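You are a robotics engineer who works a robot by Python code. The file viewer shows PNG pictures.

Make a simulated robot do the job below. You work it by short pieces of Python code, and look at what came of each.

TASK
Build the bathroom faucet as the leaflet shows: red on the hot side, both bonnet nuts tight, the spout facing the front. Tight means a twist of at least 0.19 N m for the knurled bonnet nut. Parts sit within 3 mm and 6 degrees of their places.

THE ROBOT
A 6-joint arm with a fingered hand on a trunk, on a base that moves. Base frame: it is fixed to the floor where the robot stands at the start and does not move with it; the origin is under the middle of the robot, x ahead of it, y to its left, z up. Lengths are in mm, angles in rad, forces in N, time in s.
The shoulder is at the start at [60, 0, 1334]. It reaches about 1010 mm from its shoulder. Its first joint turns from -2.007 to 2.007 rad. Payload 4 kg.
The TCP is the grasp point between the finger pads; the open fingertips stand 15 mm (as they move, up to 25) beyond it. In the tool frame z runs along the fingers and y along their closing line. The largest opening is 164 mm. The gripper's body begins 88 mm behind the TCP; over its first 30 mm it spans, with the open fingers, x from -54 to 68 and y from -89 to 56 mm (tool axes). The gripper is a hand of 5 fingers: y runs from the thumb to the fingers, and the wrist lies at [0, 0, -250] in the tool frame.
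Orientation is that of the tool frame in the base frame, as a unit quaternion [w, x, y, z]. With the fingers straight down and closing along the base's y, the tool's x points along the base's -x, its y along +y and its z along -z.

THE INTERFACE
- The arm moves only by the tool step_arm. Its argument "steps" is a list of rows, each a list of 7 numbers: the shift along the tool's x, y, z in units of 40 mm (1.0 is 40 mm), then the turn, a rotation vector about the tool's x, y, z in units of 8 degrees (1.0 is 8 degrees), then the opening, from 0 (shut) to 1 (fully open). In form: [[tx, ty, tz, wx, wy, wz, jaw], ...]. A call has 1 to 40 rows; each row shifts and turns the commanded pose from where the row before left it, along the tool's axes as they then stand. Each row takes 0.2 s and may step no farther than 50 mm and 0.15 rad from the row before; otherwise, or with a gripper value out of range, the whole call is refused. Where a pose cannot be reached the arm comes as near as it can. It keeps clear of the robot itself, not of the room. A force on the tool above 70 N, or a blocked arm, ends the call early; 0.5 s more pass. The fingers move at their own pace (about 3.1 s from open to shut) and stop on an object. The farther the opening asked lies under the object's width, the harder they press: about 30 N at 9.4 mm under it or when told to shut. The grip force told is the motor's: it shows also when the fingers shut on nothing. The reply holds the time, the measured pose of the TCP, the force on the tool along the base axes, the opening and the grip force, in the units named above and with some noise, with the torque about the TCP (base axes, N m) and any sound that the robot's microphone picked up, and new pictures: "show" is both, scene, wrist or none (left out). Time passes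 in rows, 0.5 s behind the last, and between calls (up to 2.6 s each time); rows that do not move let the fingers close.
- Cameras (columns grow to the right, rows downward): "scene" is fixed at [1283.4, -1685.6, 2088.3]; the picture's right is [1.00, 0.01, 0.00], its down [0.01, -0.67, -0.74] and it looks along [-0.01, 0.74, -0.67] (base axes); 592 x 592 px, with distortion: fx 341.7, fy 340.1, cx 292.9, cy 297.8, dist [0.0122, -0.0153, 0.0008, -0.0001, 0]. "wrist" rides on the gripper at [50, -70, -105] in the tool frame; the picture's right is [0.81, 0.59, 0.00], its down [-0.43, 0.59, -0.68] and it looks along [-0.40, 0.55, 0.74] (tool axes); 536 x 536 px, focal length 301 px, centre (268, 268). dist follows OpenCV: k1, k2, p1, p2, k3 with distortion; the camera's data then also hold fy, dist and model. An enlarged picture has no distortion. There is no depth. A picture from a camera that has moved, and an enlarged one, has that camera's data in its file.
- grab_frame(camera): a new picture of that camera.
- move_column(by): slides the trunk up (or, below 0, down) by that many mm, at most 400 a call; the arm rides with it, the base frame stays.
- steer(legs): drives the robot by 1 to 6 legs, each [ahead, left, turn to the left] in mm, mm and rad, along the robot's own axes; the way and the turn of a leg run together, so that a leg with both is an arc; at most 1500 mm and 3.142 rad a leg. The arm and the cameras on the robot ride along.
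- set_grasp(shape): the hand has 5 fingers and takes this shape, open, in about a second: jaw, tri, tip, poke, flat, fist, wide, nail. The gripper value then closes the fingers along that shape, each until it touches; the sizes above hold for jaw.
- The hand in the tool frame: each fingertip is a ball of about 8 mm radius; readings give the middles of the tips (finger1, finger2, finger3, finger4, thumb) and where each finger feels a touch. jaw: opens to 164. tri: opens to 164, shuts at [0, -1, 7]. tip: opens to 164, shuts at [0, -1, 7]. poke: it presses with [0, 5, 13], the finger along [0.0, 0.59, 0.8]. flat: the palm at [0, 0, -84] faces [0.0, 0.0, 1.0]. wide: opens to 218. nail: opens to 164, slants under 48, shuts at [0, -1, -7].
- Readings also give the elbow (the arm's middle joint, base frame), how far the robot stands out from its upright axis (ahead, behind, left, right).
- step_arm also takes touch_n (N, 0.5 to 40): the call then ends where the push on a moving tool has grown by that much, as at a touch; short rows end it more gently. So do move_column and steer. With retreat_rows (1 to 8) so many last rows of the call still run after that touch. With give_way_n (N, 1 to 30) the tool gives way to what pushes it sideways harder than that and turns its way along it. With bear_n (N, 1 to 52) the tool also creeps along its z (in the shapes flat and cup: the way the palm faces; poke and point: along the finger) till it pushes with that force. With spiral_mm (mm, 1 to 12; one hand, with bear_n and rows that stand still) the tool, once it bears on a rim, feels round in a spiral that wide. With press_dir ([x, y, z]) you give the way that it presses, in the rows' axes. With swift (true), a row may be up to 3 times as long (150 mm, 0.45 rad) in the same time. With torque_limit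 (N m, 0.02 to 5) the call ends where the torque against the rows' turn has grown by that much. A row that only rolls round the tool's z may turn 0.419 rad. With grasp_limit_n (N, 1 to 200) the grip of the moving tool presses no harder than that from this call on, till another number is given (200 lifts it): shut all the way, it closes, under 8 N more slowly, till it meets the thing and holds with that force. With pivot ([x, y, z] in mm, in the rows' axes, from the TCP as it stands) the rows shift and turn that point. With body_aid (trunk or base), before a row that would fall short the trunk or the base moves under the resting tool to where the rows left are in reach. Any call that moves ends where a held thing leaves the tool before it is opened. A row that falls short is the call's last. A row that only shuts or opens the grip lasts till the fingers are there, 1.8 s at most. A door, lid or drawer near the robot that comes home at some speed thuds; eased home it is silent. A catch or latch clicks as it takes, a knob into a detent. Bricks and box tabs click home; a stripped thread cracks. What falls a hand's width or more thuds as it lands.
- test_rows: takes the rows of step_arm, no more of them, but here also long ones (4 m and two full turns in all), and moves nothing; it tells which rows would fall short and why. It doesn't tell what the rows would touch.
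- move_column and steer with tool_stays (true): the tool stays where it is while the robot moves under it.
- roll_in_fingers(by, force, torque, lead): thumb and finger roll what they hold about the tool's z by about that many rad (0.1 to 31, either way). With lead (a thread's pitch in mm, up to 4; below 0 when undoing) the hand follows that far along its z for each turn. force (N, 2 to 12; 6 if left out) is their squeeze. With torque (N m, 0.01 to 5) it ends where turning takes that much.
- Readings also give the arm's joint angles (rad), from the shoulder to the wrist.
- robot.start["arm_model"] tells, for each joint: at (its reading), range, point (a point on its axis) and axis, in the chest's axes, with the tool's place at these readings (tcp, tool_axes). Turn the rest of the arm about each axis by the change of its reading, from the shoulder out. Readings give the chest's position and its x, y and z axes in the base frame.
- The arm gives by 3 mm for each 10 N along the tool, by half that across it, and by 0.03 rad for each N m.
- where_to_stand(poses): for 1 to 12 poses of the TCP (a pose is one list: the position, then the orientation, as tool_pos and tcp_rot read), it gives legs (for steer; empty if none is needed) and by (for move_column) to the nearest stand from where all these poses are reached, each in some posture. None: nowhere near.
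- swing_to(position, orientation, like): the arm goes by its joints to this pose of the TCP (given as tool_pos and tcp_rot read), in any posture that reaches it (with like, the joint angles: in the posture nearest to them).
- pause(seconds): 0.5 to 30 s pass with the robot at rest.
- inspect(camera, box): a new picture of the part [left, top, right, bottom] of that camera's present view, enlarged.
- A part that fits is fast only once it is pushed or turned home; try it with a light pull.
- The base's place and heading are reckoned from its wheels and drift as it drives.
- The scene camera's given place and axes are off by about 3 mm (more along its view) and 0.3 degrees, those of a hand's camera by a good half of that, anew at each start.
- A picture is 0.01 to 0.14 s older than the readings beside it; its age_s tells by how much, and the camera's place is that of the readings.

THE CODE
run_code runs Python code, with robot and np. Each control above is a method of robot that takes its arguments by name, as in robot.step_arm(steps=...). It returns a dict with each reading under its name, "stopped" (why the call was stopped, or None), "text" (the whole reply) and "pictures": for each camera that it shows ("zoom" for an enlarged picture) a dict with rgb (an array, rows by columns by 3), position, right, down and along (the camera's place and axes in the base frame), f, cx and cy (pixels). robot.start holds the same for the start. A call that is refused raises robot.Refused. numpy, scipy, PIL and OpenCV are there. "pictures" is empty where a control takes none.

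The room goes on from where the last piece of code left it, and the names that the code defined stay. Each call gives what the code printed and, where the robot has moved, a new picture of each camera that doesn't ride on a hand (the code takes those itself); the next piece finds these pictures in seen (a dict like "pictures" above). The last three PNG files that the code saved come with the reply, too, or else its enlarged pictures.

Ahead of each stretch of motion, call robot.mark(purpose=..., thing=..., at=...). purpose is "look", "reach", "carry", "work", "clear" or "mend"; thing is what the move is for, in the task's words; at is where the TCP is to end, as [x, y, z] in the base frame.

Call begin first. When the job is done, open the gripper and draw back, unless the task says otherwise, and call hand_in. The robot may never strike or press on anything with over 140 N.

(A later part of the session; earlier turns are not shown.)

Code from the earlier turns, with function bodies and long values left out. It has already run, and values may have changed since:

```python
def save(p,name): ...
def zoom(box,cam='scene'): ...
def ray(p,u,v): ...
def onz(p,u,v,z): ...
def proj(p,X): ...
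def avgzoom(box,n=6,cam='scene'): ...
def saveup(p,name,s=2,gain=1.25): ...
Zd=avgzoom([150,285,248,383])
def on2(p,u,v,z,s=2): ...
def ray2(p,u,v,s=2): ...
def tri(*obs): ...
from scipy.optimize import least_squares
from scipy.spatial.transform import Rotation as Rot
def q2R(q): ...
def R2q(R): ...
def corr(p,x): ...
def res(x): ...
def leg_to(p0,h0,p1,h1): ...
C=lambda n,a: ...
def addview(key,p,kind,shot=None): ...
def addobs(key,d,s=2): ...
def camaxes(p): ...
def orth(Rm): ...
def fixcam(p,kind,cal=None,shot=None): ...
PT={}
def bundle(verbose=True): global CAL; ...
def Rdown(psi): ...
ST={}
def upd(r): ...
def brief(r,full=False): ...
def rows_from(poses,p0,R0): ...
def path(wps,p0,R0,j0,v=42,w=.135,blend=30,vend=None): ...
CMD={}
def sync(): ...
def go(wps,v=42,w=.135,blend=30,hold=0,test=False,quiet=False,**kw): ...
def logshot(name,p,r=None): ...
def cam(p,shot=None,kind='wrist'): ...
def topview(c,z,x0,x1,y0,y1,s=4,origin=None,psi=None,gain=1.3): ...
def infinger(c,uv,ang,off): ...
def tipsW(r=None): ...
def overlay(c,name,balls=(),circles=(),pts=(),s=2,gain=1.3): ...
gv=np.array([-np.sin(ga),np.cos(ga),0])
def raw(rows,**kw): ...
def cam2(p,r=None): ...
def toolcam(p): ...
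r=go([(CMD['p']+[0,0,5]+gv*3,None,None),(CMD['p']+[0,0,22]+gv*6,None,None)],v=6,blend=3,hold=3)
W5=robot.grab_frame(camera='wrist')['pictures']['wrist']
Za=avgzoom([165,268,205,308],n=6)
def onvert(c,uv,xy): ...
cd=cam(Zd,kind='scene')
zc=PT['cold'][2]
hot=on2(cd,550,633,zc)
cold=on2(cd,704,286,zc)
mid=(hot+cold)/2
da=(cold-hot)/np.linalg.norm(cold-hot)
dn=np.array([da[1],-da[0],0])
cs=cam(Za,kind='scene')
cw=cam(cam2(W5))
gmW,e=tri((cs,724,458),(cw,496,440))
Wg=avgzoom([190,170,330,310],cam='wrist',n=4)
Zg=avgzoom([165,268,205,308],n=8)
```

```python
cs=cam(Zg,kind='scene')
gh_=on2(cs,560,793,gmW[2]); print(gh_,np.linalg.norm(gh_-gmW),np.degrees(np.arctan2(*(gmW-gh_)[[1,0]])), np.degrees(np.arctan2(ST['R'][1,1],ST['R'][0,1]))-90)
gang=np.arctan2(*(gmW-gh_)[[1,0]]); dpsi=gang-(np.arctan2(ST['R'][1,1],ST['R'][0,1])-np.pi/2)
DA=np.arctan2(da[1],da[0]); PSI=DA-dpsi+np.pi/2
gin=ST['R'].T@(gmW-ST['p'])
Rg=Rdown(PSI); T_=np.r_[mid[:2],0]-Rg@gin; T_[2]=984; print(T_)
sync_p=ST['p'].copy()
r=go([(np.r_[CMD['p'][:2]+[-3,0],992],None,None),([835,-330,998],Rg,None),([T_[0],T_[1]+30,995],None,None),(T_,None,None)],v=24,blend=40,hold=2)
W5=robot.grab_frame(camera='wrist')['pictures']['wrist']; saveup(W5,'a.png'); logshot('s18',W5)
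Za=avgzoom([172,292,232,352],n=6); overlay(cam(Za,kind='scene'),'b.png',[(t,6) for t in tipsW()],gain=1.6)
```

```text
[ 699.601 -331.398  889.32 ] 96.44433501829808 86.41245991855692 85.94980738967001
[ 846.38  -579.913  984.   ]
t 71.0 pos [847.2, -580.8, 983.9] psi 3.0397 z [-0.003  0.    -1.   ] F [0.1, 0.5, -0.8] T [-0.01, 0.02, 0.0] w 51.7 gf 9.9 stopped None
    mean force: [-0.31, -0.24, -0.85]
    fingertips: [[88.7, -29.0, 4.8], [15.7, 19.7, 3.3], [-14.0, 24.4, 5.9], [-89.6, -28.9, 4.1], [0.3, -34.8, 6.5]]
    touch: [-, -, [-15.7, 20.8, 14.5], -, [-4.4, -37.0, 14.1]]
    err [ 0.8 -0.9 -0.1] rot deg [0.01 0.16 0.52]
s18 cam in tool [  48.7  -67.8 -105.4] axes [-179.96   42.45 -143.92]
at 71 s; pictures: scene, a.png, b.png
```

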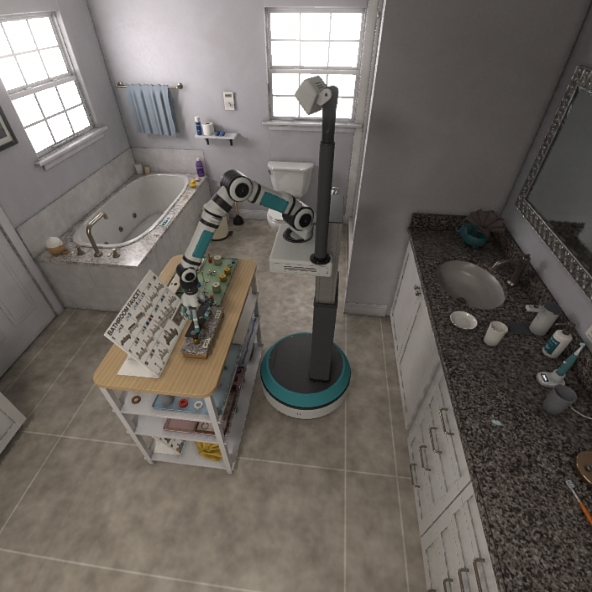

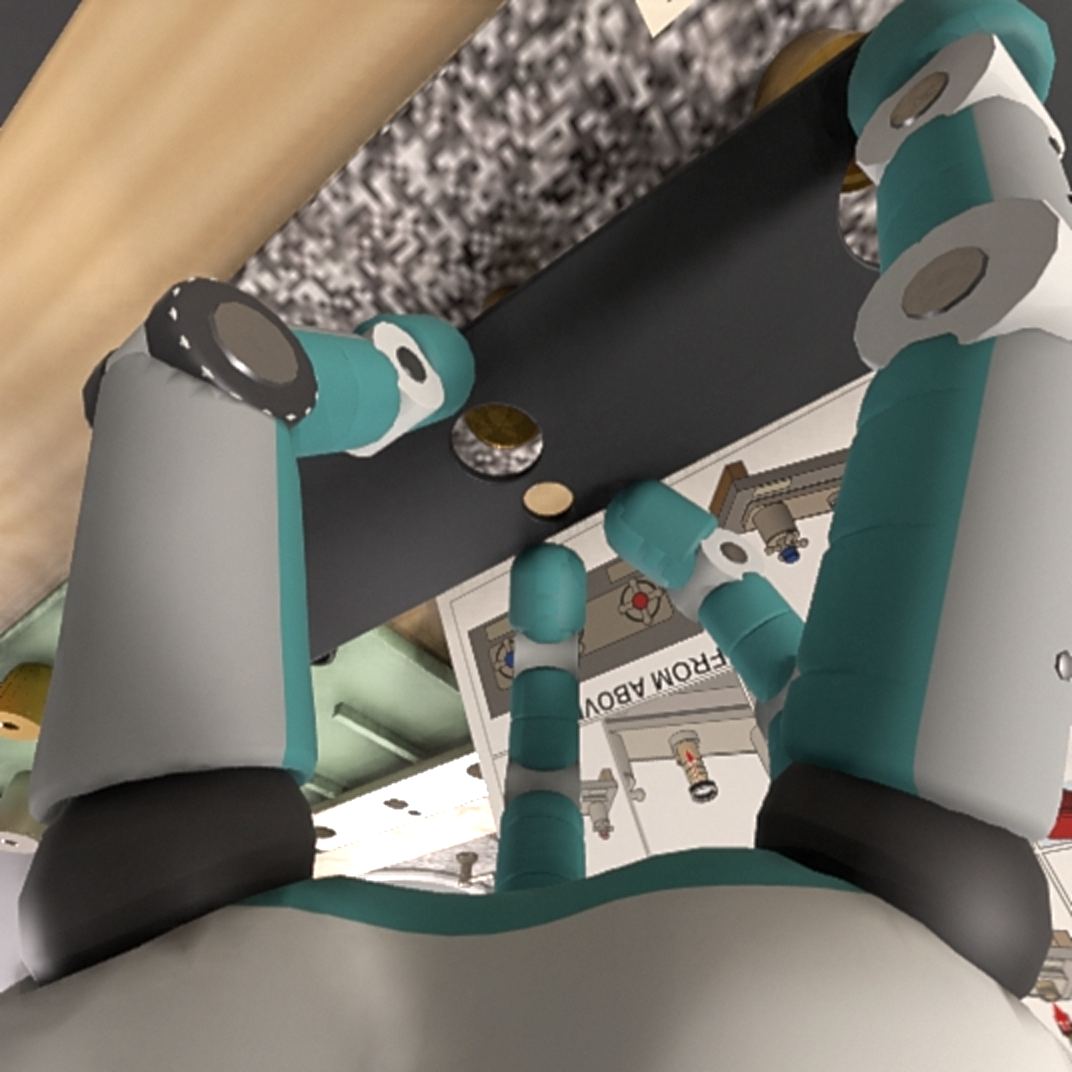

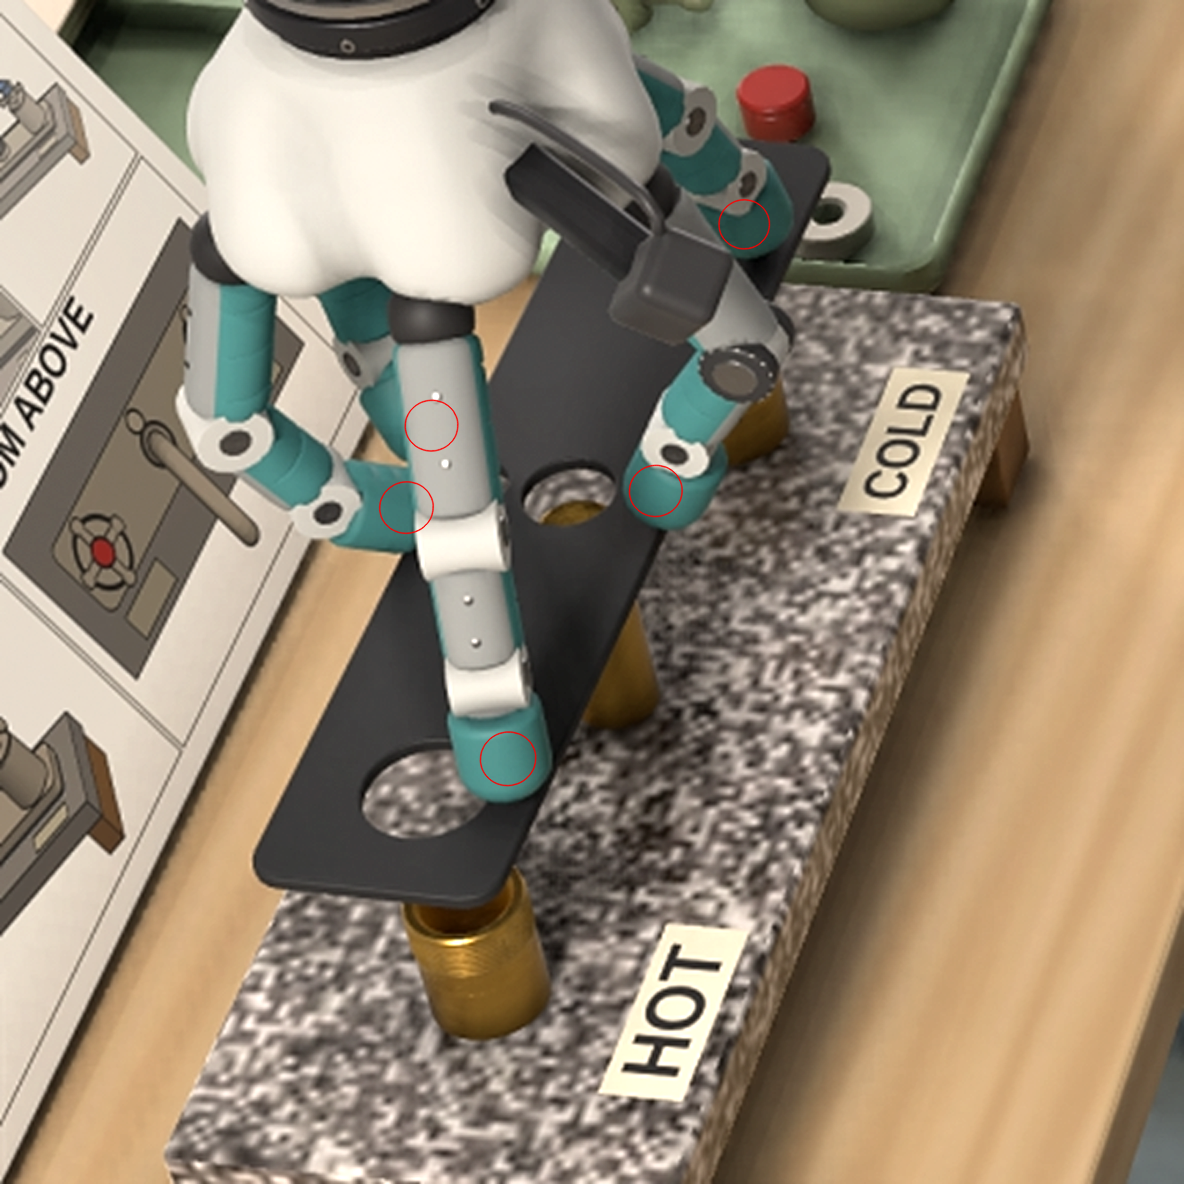

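```python
Wg=avgzoom([205,180,295,270],cam='wrist',n=6); cw=cam(cam2(Wg))
Zg=avgzoom([184,310,214,344],n=10); cs=cam(Zg,kind='scene')
gm_=ST['p']+ST['R']@gin; ug=np.array([np.cos(DA+np.radians(.5)),np.sin(DA+np.radians(.5)),0])
post=np.r_[mid[:2],959.5]
C_=[(gm_,11,(255,0,0)),(gm_-95*ug,14.7,(255,0,0)),(post,10),(hot,14),(np.r_[mid[:2],900],10)]
overlay(cw,'a.png',circles=C_,gain=1.6); overlay(cs,'b.png',circles=C_,gain=1.6)
Wh=avgzoom([360,0,480,150],cam='wrist',n=6); ch=cam(cam2(Wh)); overlay(ch,'c.png',circles=C_+[(np.r_[hot[:2],900],14)],gain=1.6)
```

```text
at 71 s; pictures: a.png, b.png, c.png
```

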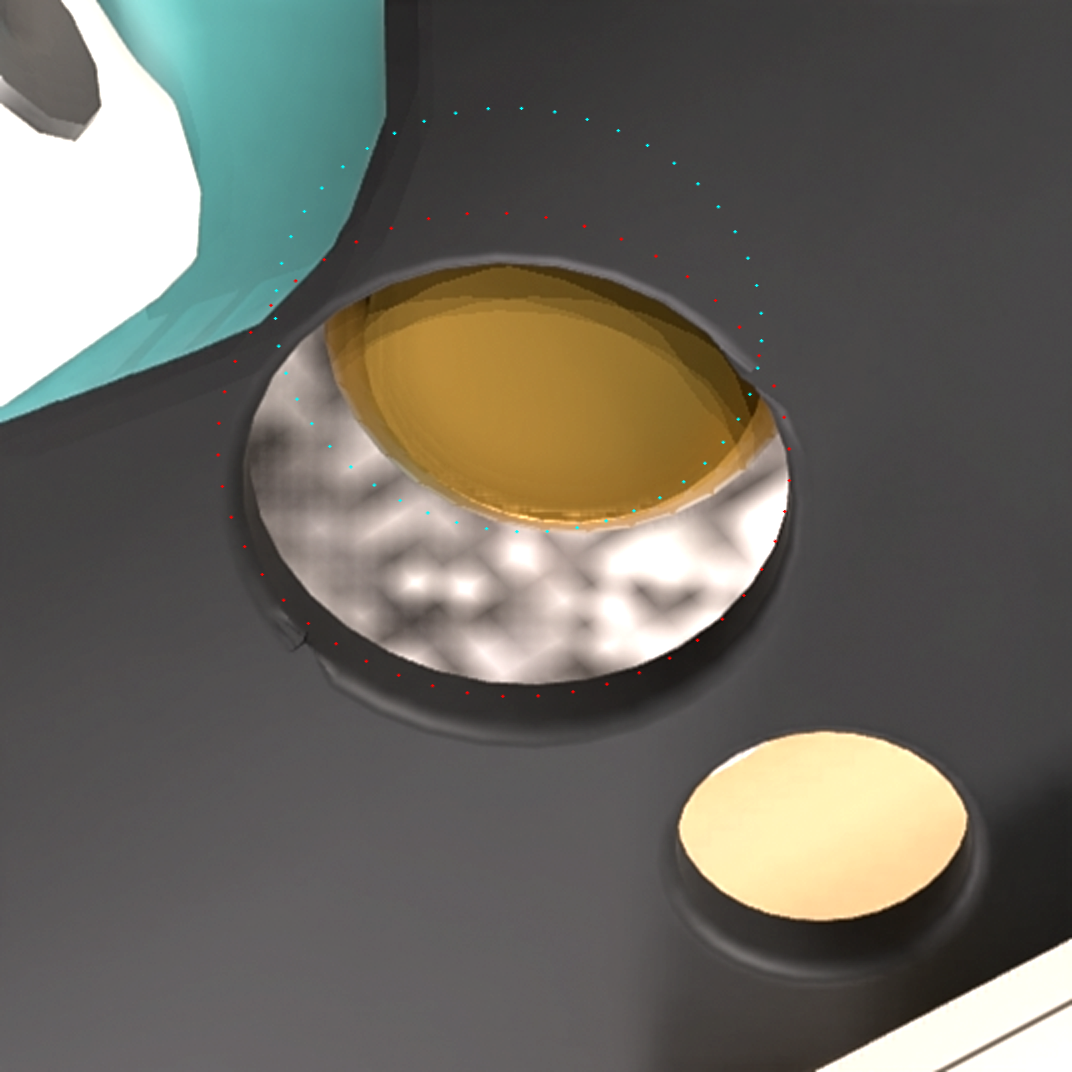

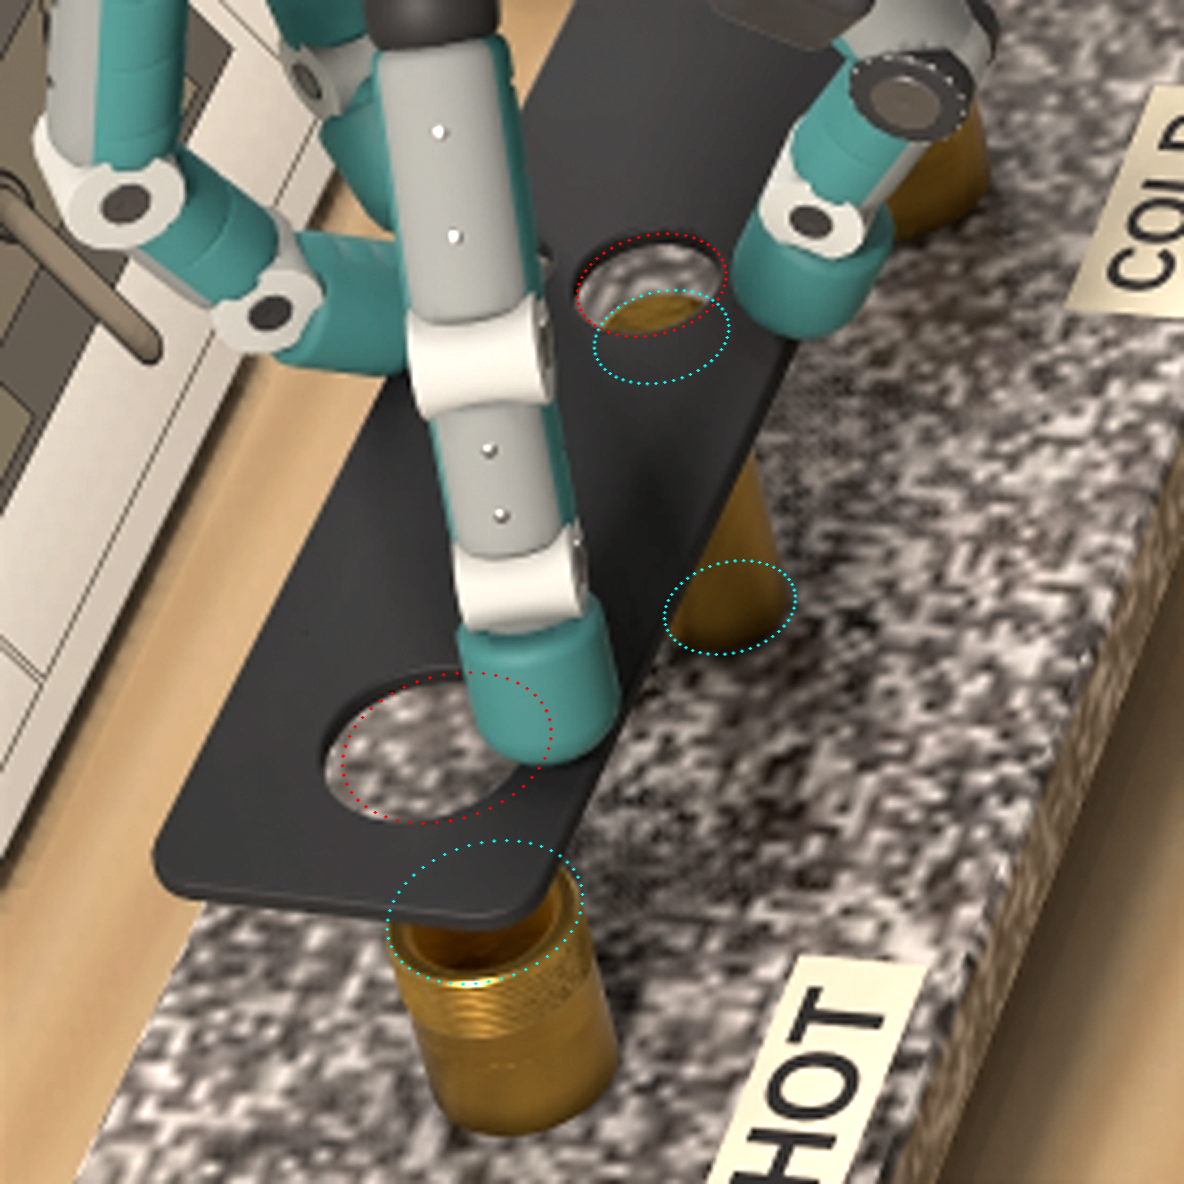

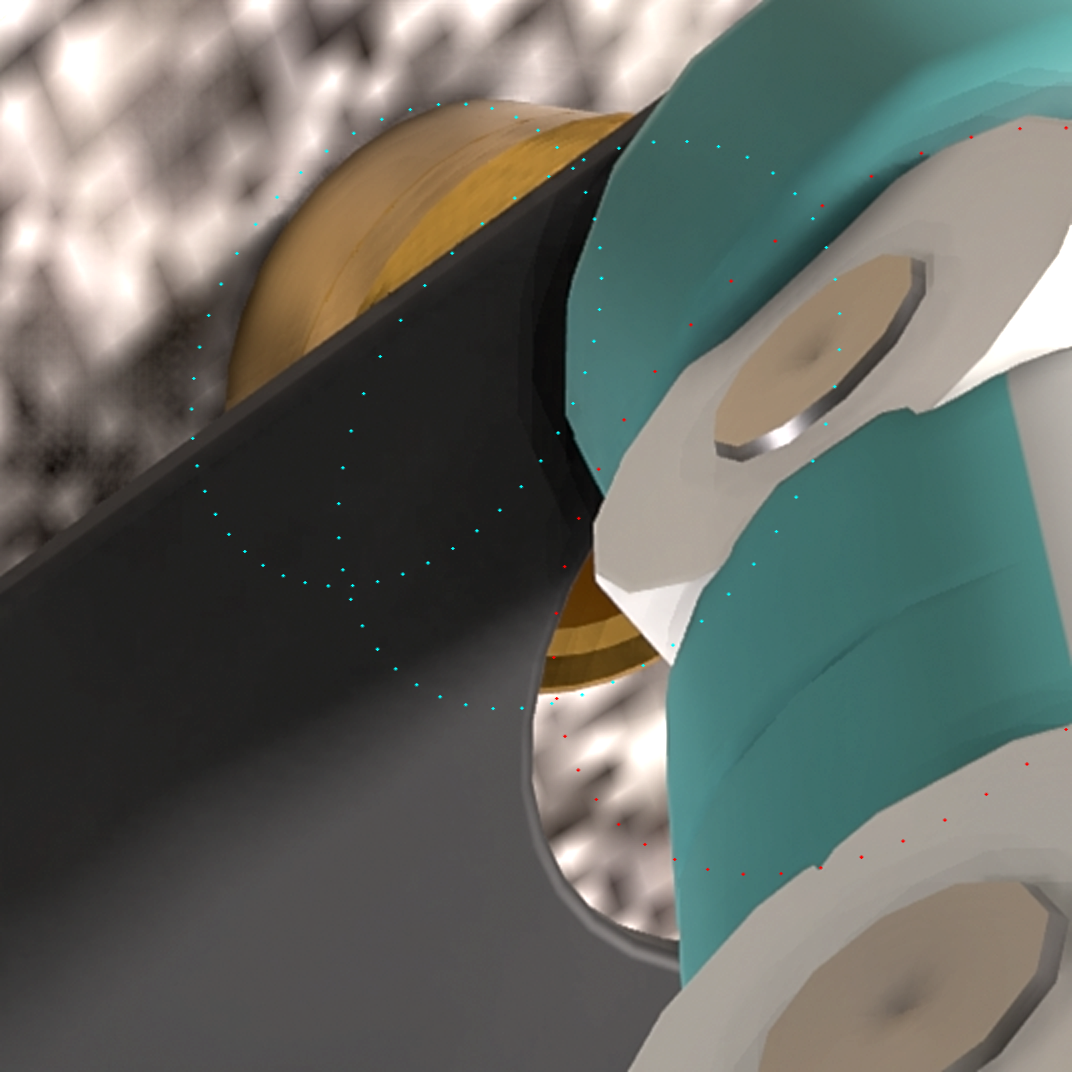

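```python
def fitcirc(obs,X0,r0,fixr=True,fixz=False,Rn=None):
    """obs: list of (cam,'c',(u,v)) centres or (cam,'e',[(u,v)..]) rim points, 2x pixels. residuals in px"""
    th=np.linspace(0,2*np.pi,720,endpoint=False); ring=np.stack([np.cos(th),np.sin(th),0*th],-1)
    if Rn is not None: ring=ring@Rn.T
    def f(x):
        X=np.r_[x[:2],X0[2] if fixz else x[2]]; rad=r0 if fixr else x[3]; out=[]
        for c,k,uv in obs:
            sc=np.linalg.norm(X-c['position'])/c['f']/2; wgt=sc/(0.25 if np.linalg.norm(X-c['position'])>800 else .12)
            P=(proj(c,X+rad*ring)+.5)*2-.5; ce=(P.max(0)+P.min(0))/2
            if k=='c': out+=list((ce-uv)*wgt)
            else:
                for q in uv:
                    d=np.linalg.norm(P-q,axis=1); i=d.argmin(); t=P[(i+1)%720]-P[i-1]; n=np.array([t[1],-t[0]])/np.linalg.norm(t)
                    out.append((P[i]-q)@n*wgt)
        return np.r_[out,(x[2]-X0[2])*1e-3,(x[3]-r0)*1e-3]
    s=least_squares(f,np.r_[X0,r0],diff_step=None,x_scale=1.); x=s.x
    return np.r_[x[:2],X0[2] if fixz else x[2]],(r0 if fixr else round(x[3],2)),round(float(np.sqrt(np.mean(s.fun**2))),2)
H1=fitcirc([(cw,'e',[(510,254),(230,455),(535,745),(803,480),(330,672),(690,697),(660,287)]),(cs,'c',(649,283))],gm_,11.3,fixr=False); print('hole',H1)
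P1=fitcirc([(cw,'e',[(326,330),(345,400),(400,468),(480,515),(580,530),(680,510),(750,465),(776,435)]),(cs,'c',(661,339))],post,9.6,fixr=False); print('post',P1)
H2=fitcirc([(ch,'e',[(523,750),(540,852),(587,928),(680,972),(556,618)]),(cs,'c',(428,744))],gm_-95*ug,14.9); print('hot hole',H2)
P2=fitcirc([(ch,'e',[(540,692),(600,683),(655,660)]),(cs,'c',(485,912))],hot,13.7); print('hot post',P2)
P3=fitcirc([(ch,'e',[(228,410),(260,270),(330,175),(420,112)]),(cs,'e',[(432,1095),(470,1128),(520,1134),(580,1108),(616,1060)])],np.r_[hot[:2],900],13.7); print('hot base',P3)
S1=on2(cw,826,852,H1[0][2]); print('small hole',S1-H1[0])
print(np.degrees(np.arctan2(*(H1[0]-H2[0])[[1,0]])),np.linalg.norm(H1[0]-H2[0]),np.degrees(np.arctan2(*(P1[0]-P2[0])[[1,0]])))
```

```text
hole (array([ 858.406, -579.397,  971.548]), np.float64(11.25), 1.72)
post (array([ 859.41 , -582.698,  962.701]), np.float64(9.96), 1.46)
hot hole (array([ 846.397, -672.143,  969.817]), 14.9, 1.76)
hot post (array([ 849.622, -675.257,  936.689]), 13.7, 0.91)
hot base (array([ 849.16 , -675.499,  903.15 ]), 13.7, 0.73)
small hole [-21.058   2.43    0.   ]
82.6220091959306 93.53621250642708 83.96376207540968
at 71 s; pictures: none, as the robot has not moved
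```

```python
def Rz(a): return Rot.from_rotvec([0,0,a]).as_matrix()
def nudge(d,dyaw=0,about=None,v=4,**kw):
    p=CMD['p']+np.array(d,float); Rn=Rz(dyaw)@CMD['R']
    if about is not None and dyaw:
        o=ST['p']-about; p=p+Rz(dyaw)@o-o
    return go([(p,Rn,None)],v=v,**kw)
r=nudge([1.0,-2.5,-4.5],np.radians(1.35),H1[0],touch_n=2,hold=1)
Wg=avgzoom([205,180,295,270],cam='wrist',n=6); cw=cam(cam2(Wg))
Zg=avgzoom([184,310,214,344],n=10); cs=cam(Zg,kind='scene')
Wh=avgzoom([360,0,480,150],cam='wrist',n=6); ch=cam(cam2(Wh))
saveup(Wg,'a.png',gain=1.6);saveup(Zg,'b.png',gain=1.6);saveup(Wh,'c.png',gain=1.6)
```

```text
t 72.2 pos [848.6, -581.7, 979.5] psi 3.0525 z [ 0.003  0.003 -1.   ] F [-0.3, 0.6, -1.2] T [-0.02, 0.0, 0.03] w 51.7 gf 9.6 stopped None
    fingertips: [[88.7, -29.0, 4.8], [15.7, 19.7, 3.3], [-14.0, 24.4, 5.9], [-89.6, -28.9, 4.1], [0.3, -34.8, 6.5]]
    touch: [-, -, [-15.8, 20.9, 14.7], -, [-3.8, -36.8, 14.1]]
    err [1.2 1.  0. ] rot deg [ 0.15 -0.17 -0.09]
at 72 s; pictures: scene, a.png, b.png, c.png
```

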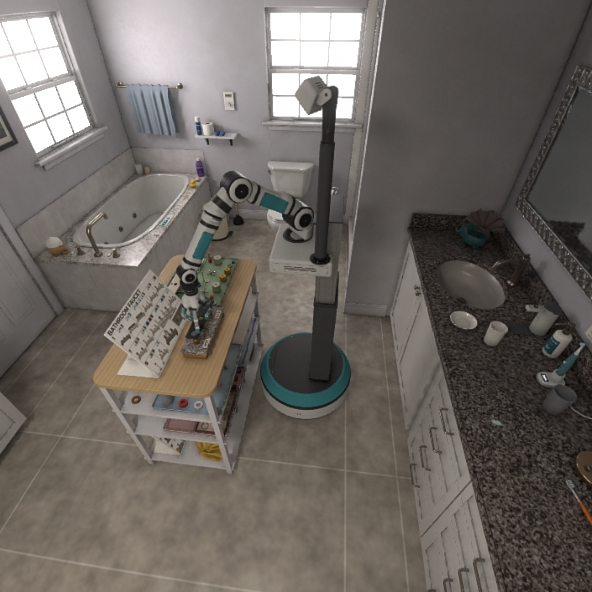

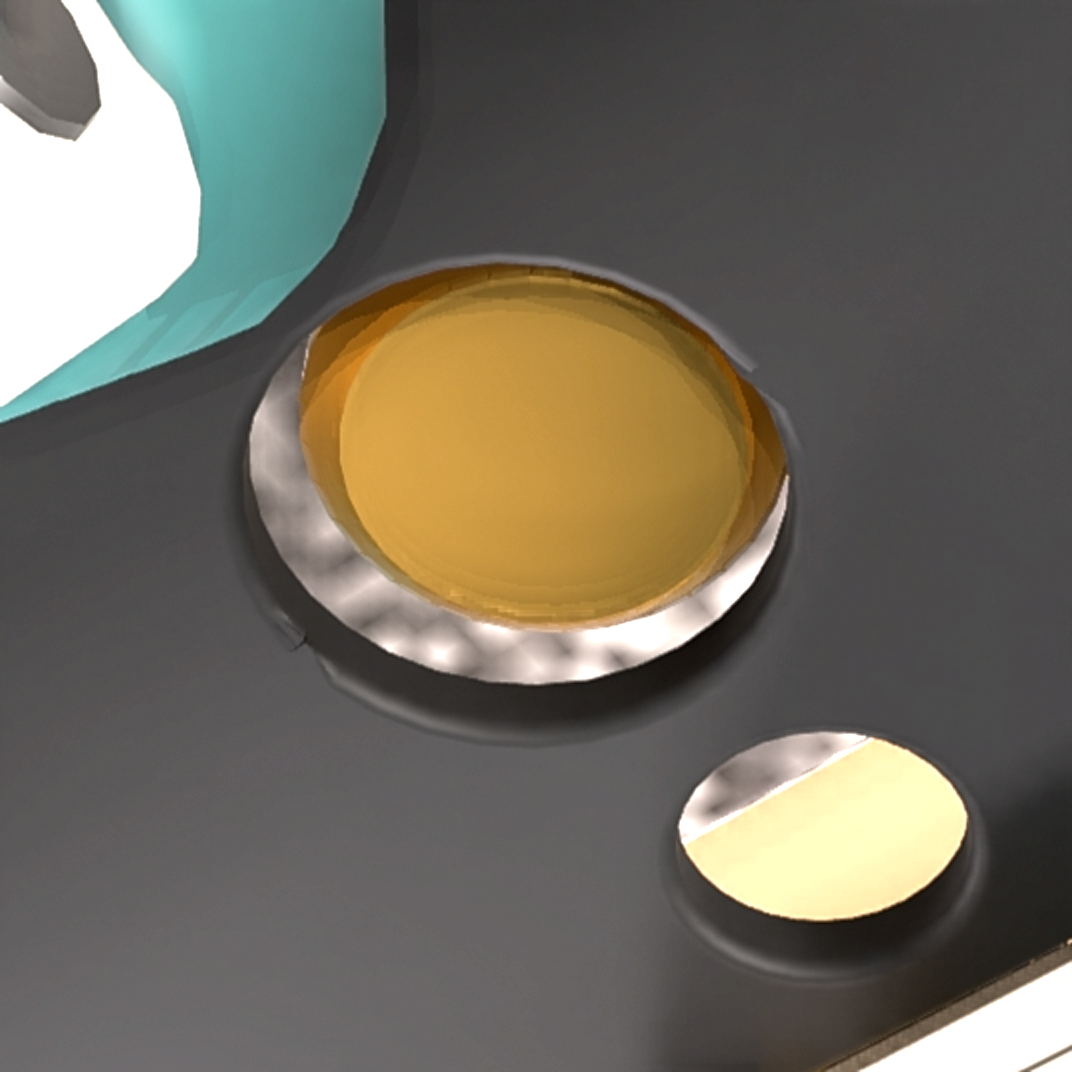

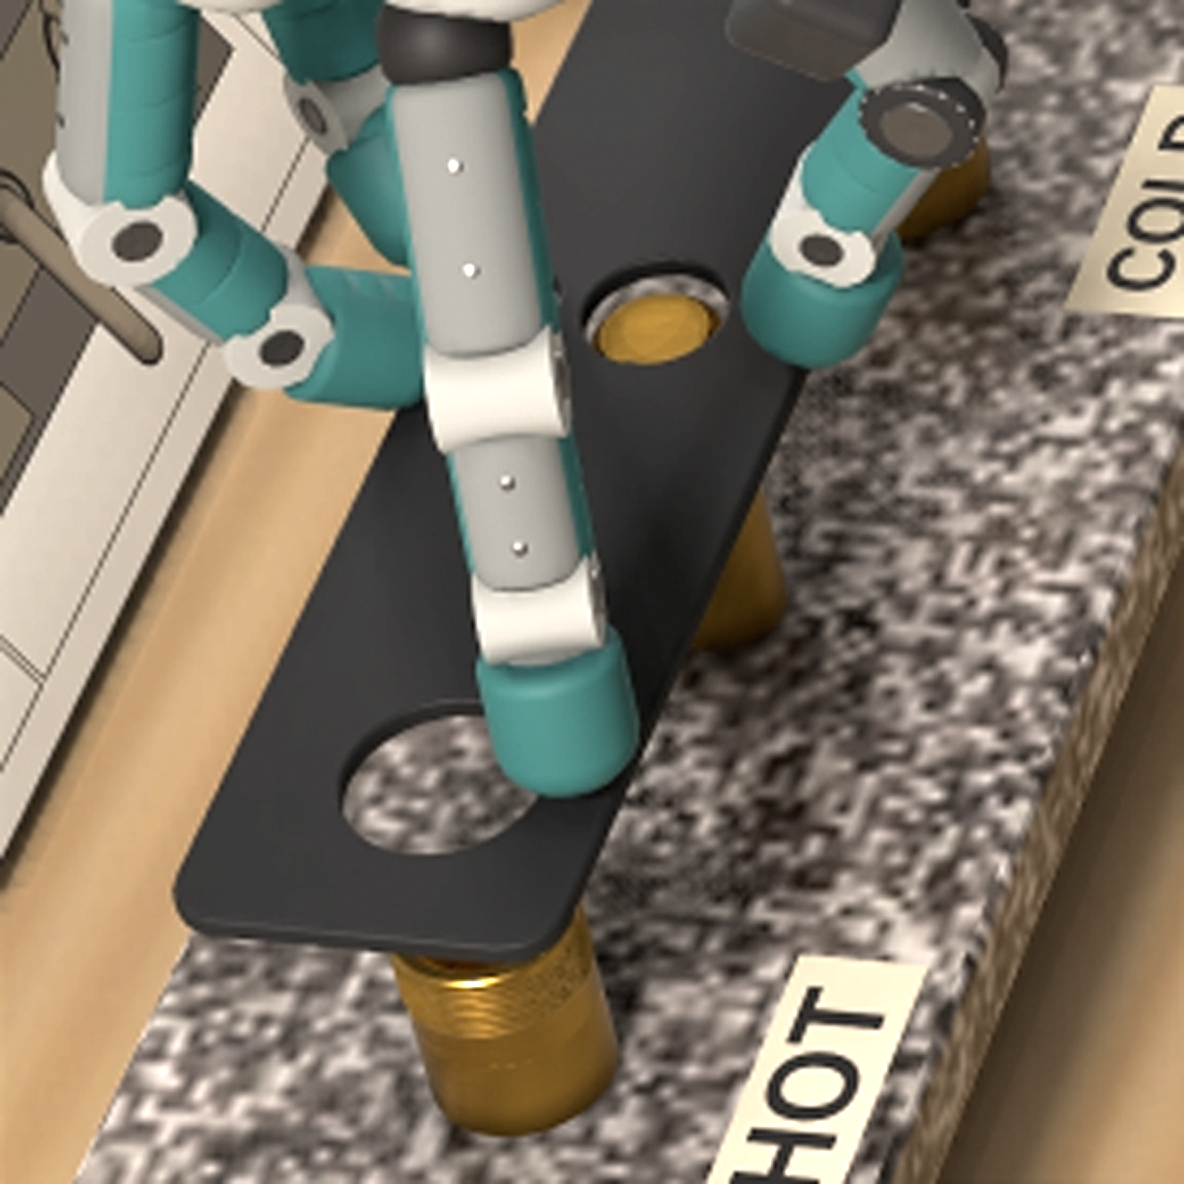

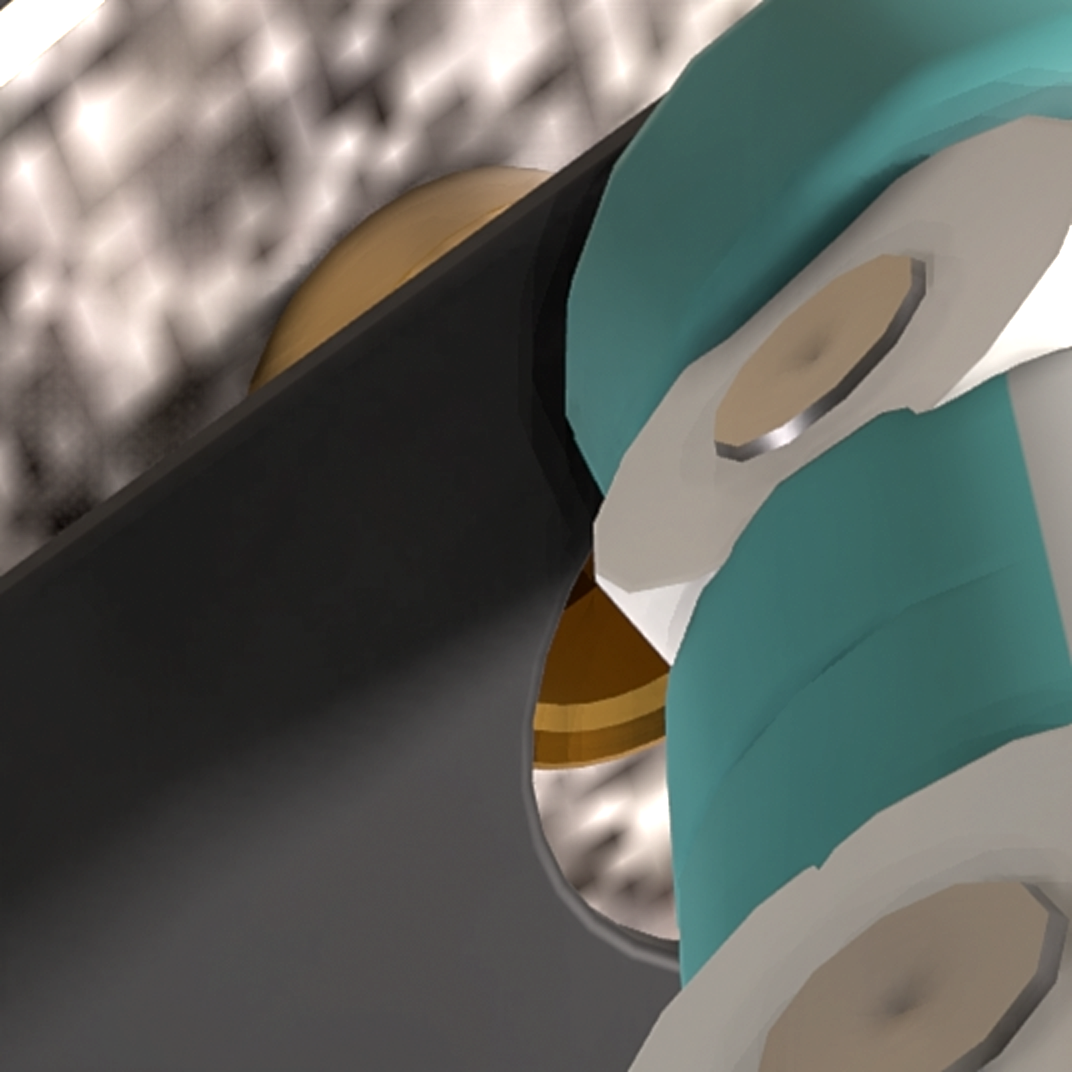

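```python
H1=fitcirc([(cw,'e',[(510,254),(230,455),(535,745),(803,480),(330,672),(690,697),(660,287)]),(cs,'c',(656,313))],gm_,11.25); print('hole',H1)
P1=fitcirc([(cw,'c',(548,449.5)),(cs,'c',(655,329))],post,8.2); print('post',P1)
H2=fitcirc([(ch,'e',[(523,750),(540,852),(587,928),(680,972),(556,618)]),(cs,'c',(446,777))],gm_-95*ug,14.9); print('hot hole',H2)
P2=fitcirc([(ch,'e',[(535,768),(600,762),(664,737)]),(cs,'c',(485,912))],hot,13.7); print('hot post',P2)
print(P1[0]-H1[0],P2[0]-H2[0])
print(np.degrees(np.arctan2(*(H1[0]-H2[0])[[1,0]])),np.linalg.norm(H1[0]-H2[0]),np.degrees(np.arctan2(*(P1[0]-P2[0])[[1,0]])))
```

```text
hole (array([ 859.205, -579.513,  965.898]), 11.25, 1.65)
post (array([ 858.526, -580.158,  961.934]), 8.2, 0.65)
hot hole (array([ 848.298, -673.211,  963.865]), 14.9, 1.49)
hot post (array([ 849.427, -674.208,  935.325]), 13.7, 0.36)
[-0.679 -0.645 -3.964] [  1.129  -0.997 -28.539]
83.36070817692578 94.35251290012381 84.47407425184932
at 72 s; pictures: none, as the robot has not moved
```

```python
p=CMD['p']+[-.8,-.8,-1.5]; Rn=Rz(np.radians(.9))@CMD['R']
r=go([(p,Rn,None),(p+[0,0,-20],None,None)],v=4,blend=.5,touch_n=2)
Zg=avgzoom([184,310,214,344],n=8); Wf=robot.grab_frame(camera='wrist')['pictures']['wrist']
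saveup(Wf,'a.png',gain=1.5);saveup(Zg,'b.png',gain=1.6)
```

```text
t 73.3 pos [845.9, -582.6, 977.5] psi 3.0652 z [ 0.003  0.003 -1.   ] F [-1.2, 0.3, -0.9] T [0.02, -0.01, 0.0] w 51.7 gf 10.0 stopped stopped in row 3: the force on the tool changed by as much as was asked; the commanded pose now lies on the row's line, as far along as the tool got
    fingertips: [[88.7, -29.0, 4.8], [15.7, 19.7, 3.3], [-14.0, 24.4, 5.9], [-89.6, -28.9, 4.1], [0.3, -34.8, 6.5]]
    touch: [-, -, [-15.8, 20.2, 14.5], -, [-3.8, -37.2, 14.0]]
    stopped in row 3: the force on the tool changed by as much as was asked; the commanded pose now lies on the row's line, as far along as the tool got
    err [-0.7  0.9 19.5] rot deg [ 0.16 -0.17 -0.26]
at 73 s; pictures: scene, a.png, b.png
```

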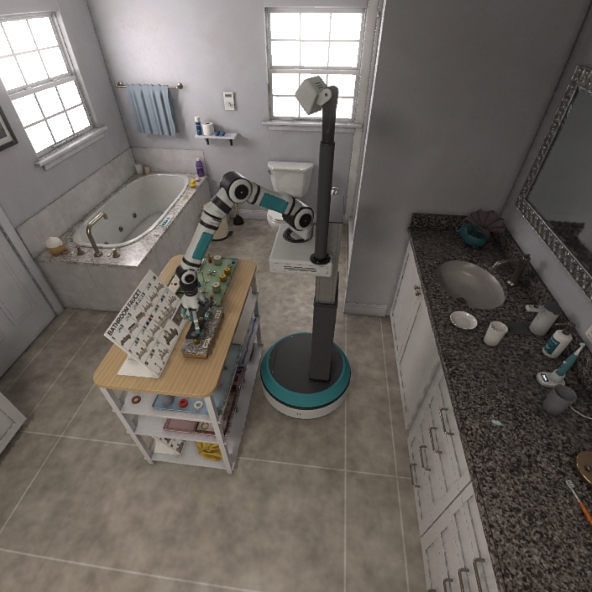

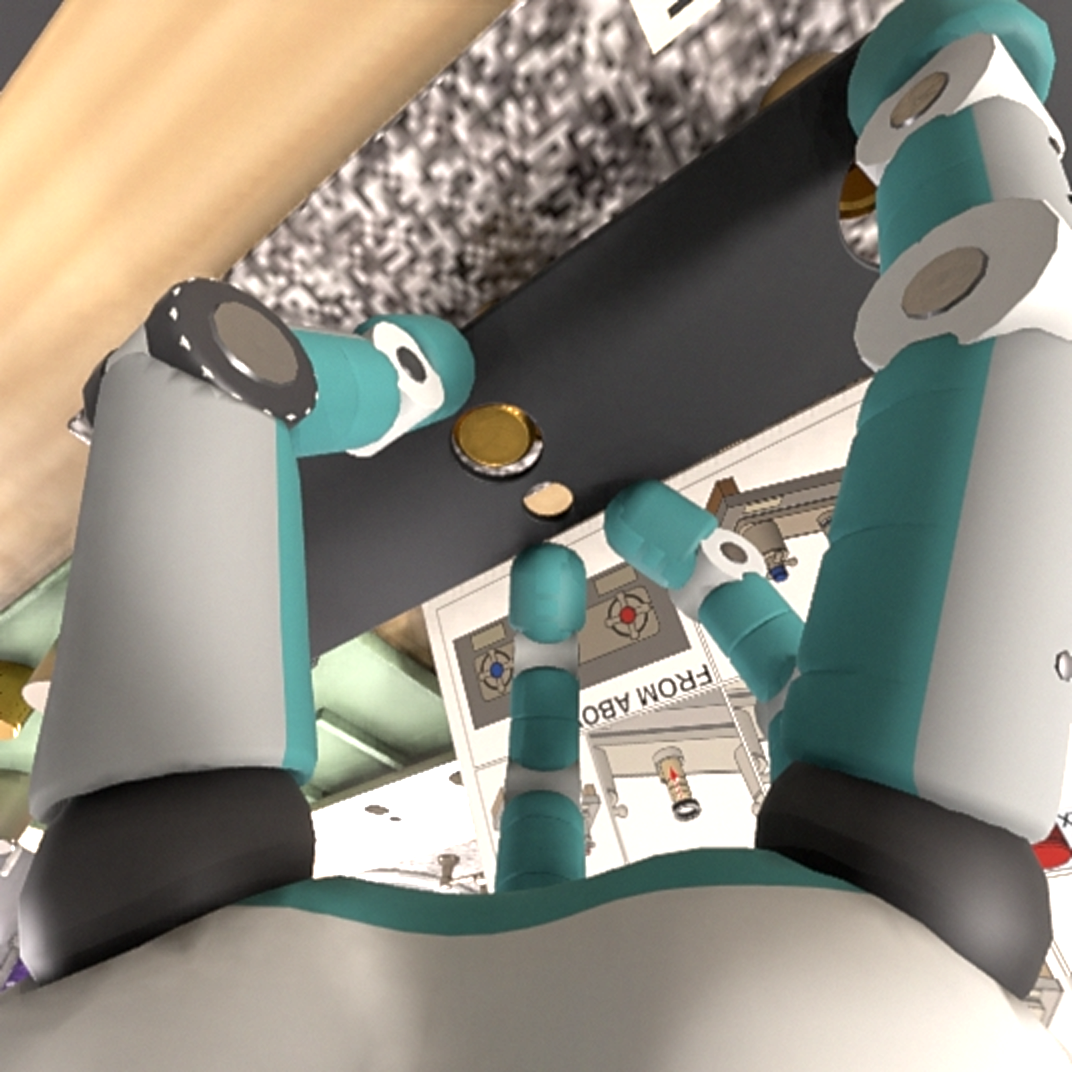

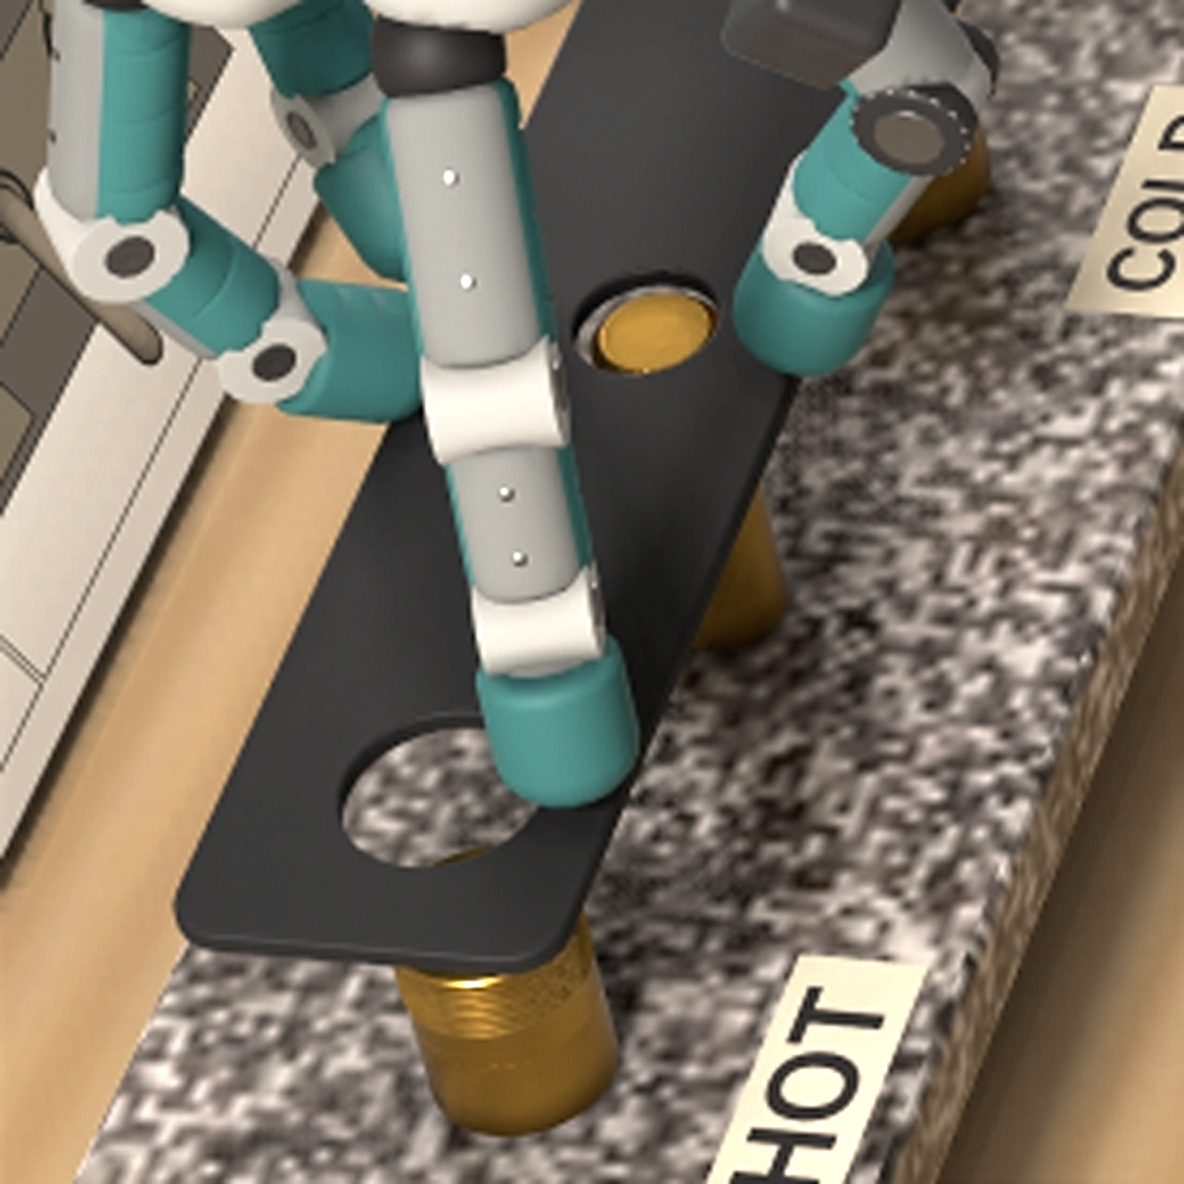

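```python
def go(wps,v=42,w=.135,blend=30,hold=0,test=False,quiet=False,**kw):
    ps=path(wps,CMD['p'],CMD['R'],CMD['j'],v,w,blend); ps+= [ps[-1]]*hold
    rows=rows_from(ps,CMD['p'],CMD['R'])
    if test:
        print(len(rows),'rows',robot.test_rows(steps=rows)['text']); return
    r=upd(robot.step_arm(steps=rows,**kw)); after(r,ps,quiet); return r
def after(r,ps,quiet=False):
    p0,R0,j0=CMD['p'],CMD['R'],CMD['j']
    CMD['p'],CMD['R'],CMD['j']=ps[-1]
    s=r['stopped']
    if s:
        import re
        m=re.search(r'row (\d+)',s); k=min(int(m.group(1)),len(ps))-1 if m else len(ps)-1
        CMD['j']=ps[k][2]
        if "row's line" in s:
            pts=[(p0,R0)]+[(q[0],q[1]) for q in ps[:k+1]]; best=None
            for (a,Ra),(b,Rb) in zip(pts[:-1],pts[1:]):
                d=b-a; L=d@d
                t=np.clip((ST['p']-a)@d/L,0,1) if L>1e-9 else 1.
                e=np.linalg.norm(a+t*d-ST['p'])
                if best is None or e<=best[0]: best=(e,a+t*d,Ra@Rot.from_rotvec(t*Rot.from_matrix(Ra.T@Rb).as_rotvec()).as_matrix())
            CMD['p'],CMD['R']=best[1],best[2]
        else: sync()
    if not quiet:
        brief(r); print('    err',(ST['p']-CMD['p']).round(1),'rot deg',np.degrees(Rot.from_matrix(ST['R']@CMD['R'].T).as_rotvec()).round(2))
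def raw(rows,quiet=False,**kw):
    ps=[];p,Rm,j=CMD['p'],CMD['R'],CMD['j']
    for dp,dR,op in rows:
        p=p+(0 if dp is None else np.array(dp,float)); Rm=Rm if dR is None else dR@Rm; j=j if op is None else op/164; ps.append((p,Rm,j))
    r=upd(robot.step_arm(steps=rows_from(ps,CMD['p'],CMD['R']),**kw)); after(r,ps,quiet); return r
CMD['p']=np.r_[CMD['p'][:2],977.5]
p=CMD['p']+[.5,0,-1.5]
r=go([(p,None,None),(p+[0,0,-19],None,None)],v=4,blend=.5,touch_n=3.5)
Zg=avgzoom([184,310,214,344],n=8); Wf=robot.grab_frame(camera='wrist')['pictures']['wrist']
saveup(Wf,'a.png',gain=1.5);saveup(Zg,'b.png',gain=1.6)
```

```text
t 75.0 pos [845.7, -583.1, 958.9] psi 3.0652 z [ 0.003  0.003 -1.   ] F [-0.4, -1.0, -0.2] T [-0.01, -0.01, -0.02] w 51.7 gf 10.1 stopped None
    fingertips: [[88.7, -29.0, 4.8], [15.7, 19.7, 3.3], [-14.0, 24.4, 5.9], [-89.6, -28.9, 4.1], [0.3, -34.8, 6.5]]
    touch: [-, -, [-15.6, 19.6, 14.9], -, [-4.5, -37.2, 13.5]]
    err [-1.4  0.4  1.9] rot deg [ 0.16 -0.17 -0.26]
at 75 s; pictures: scene, a.png, b.png
```

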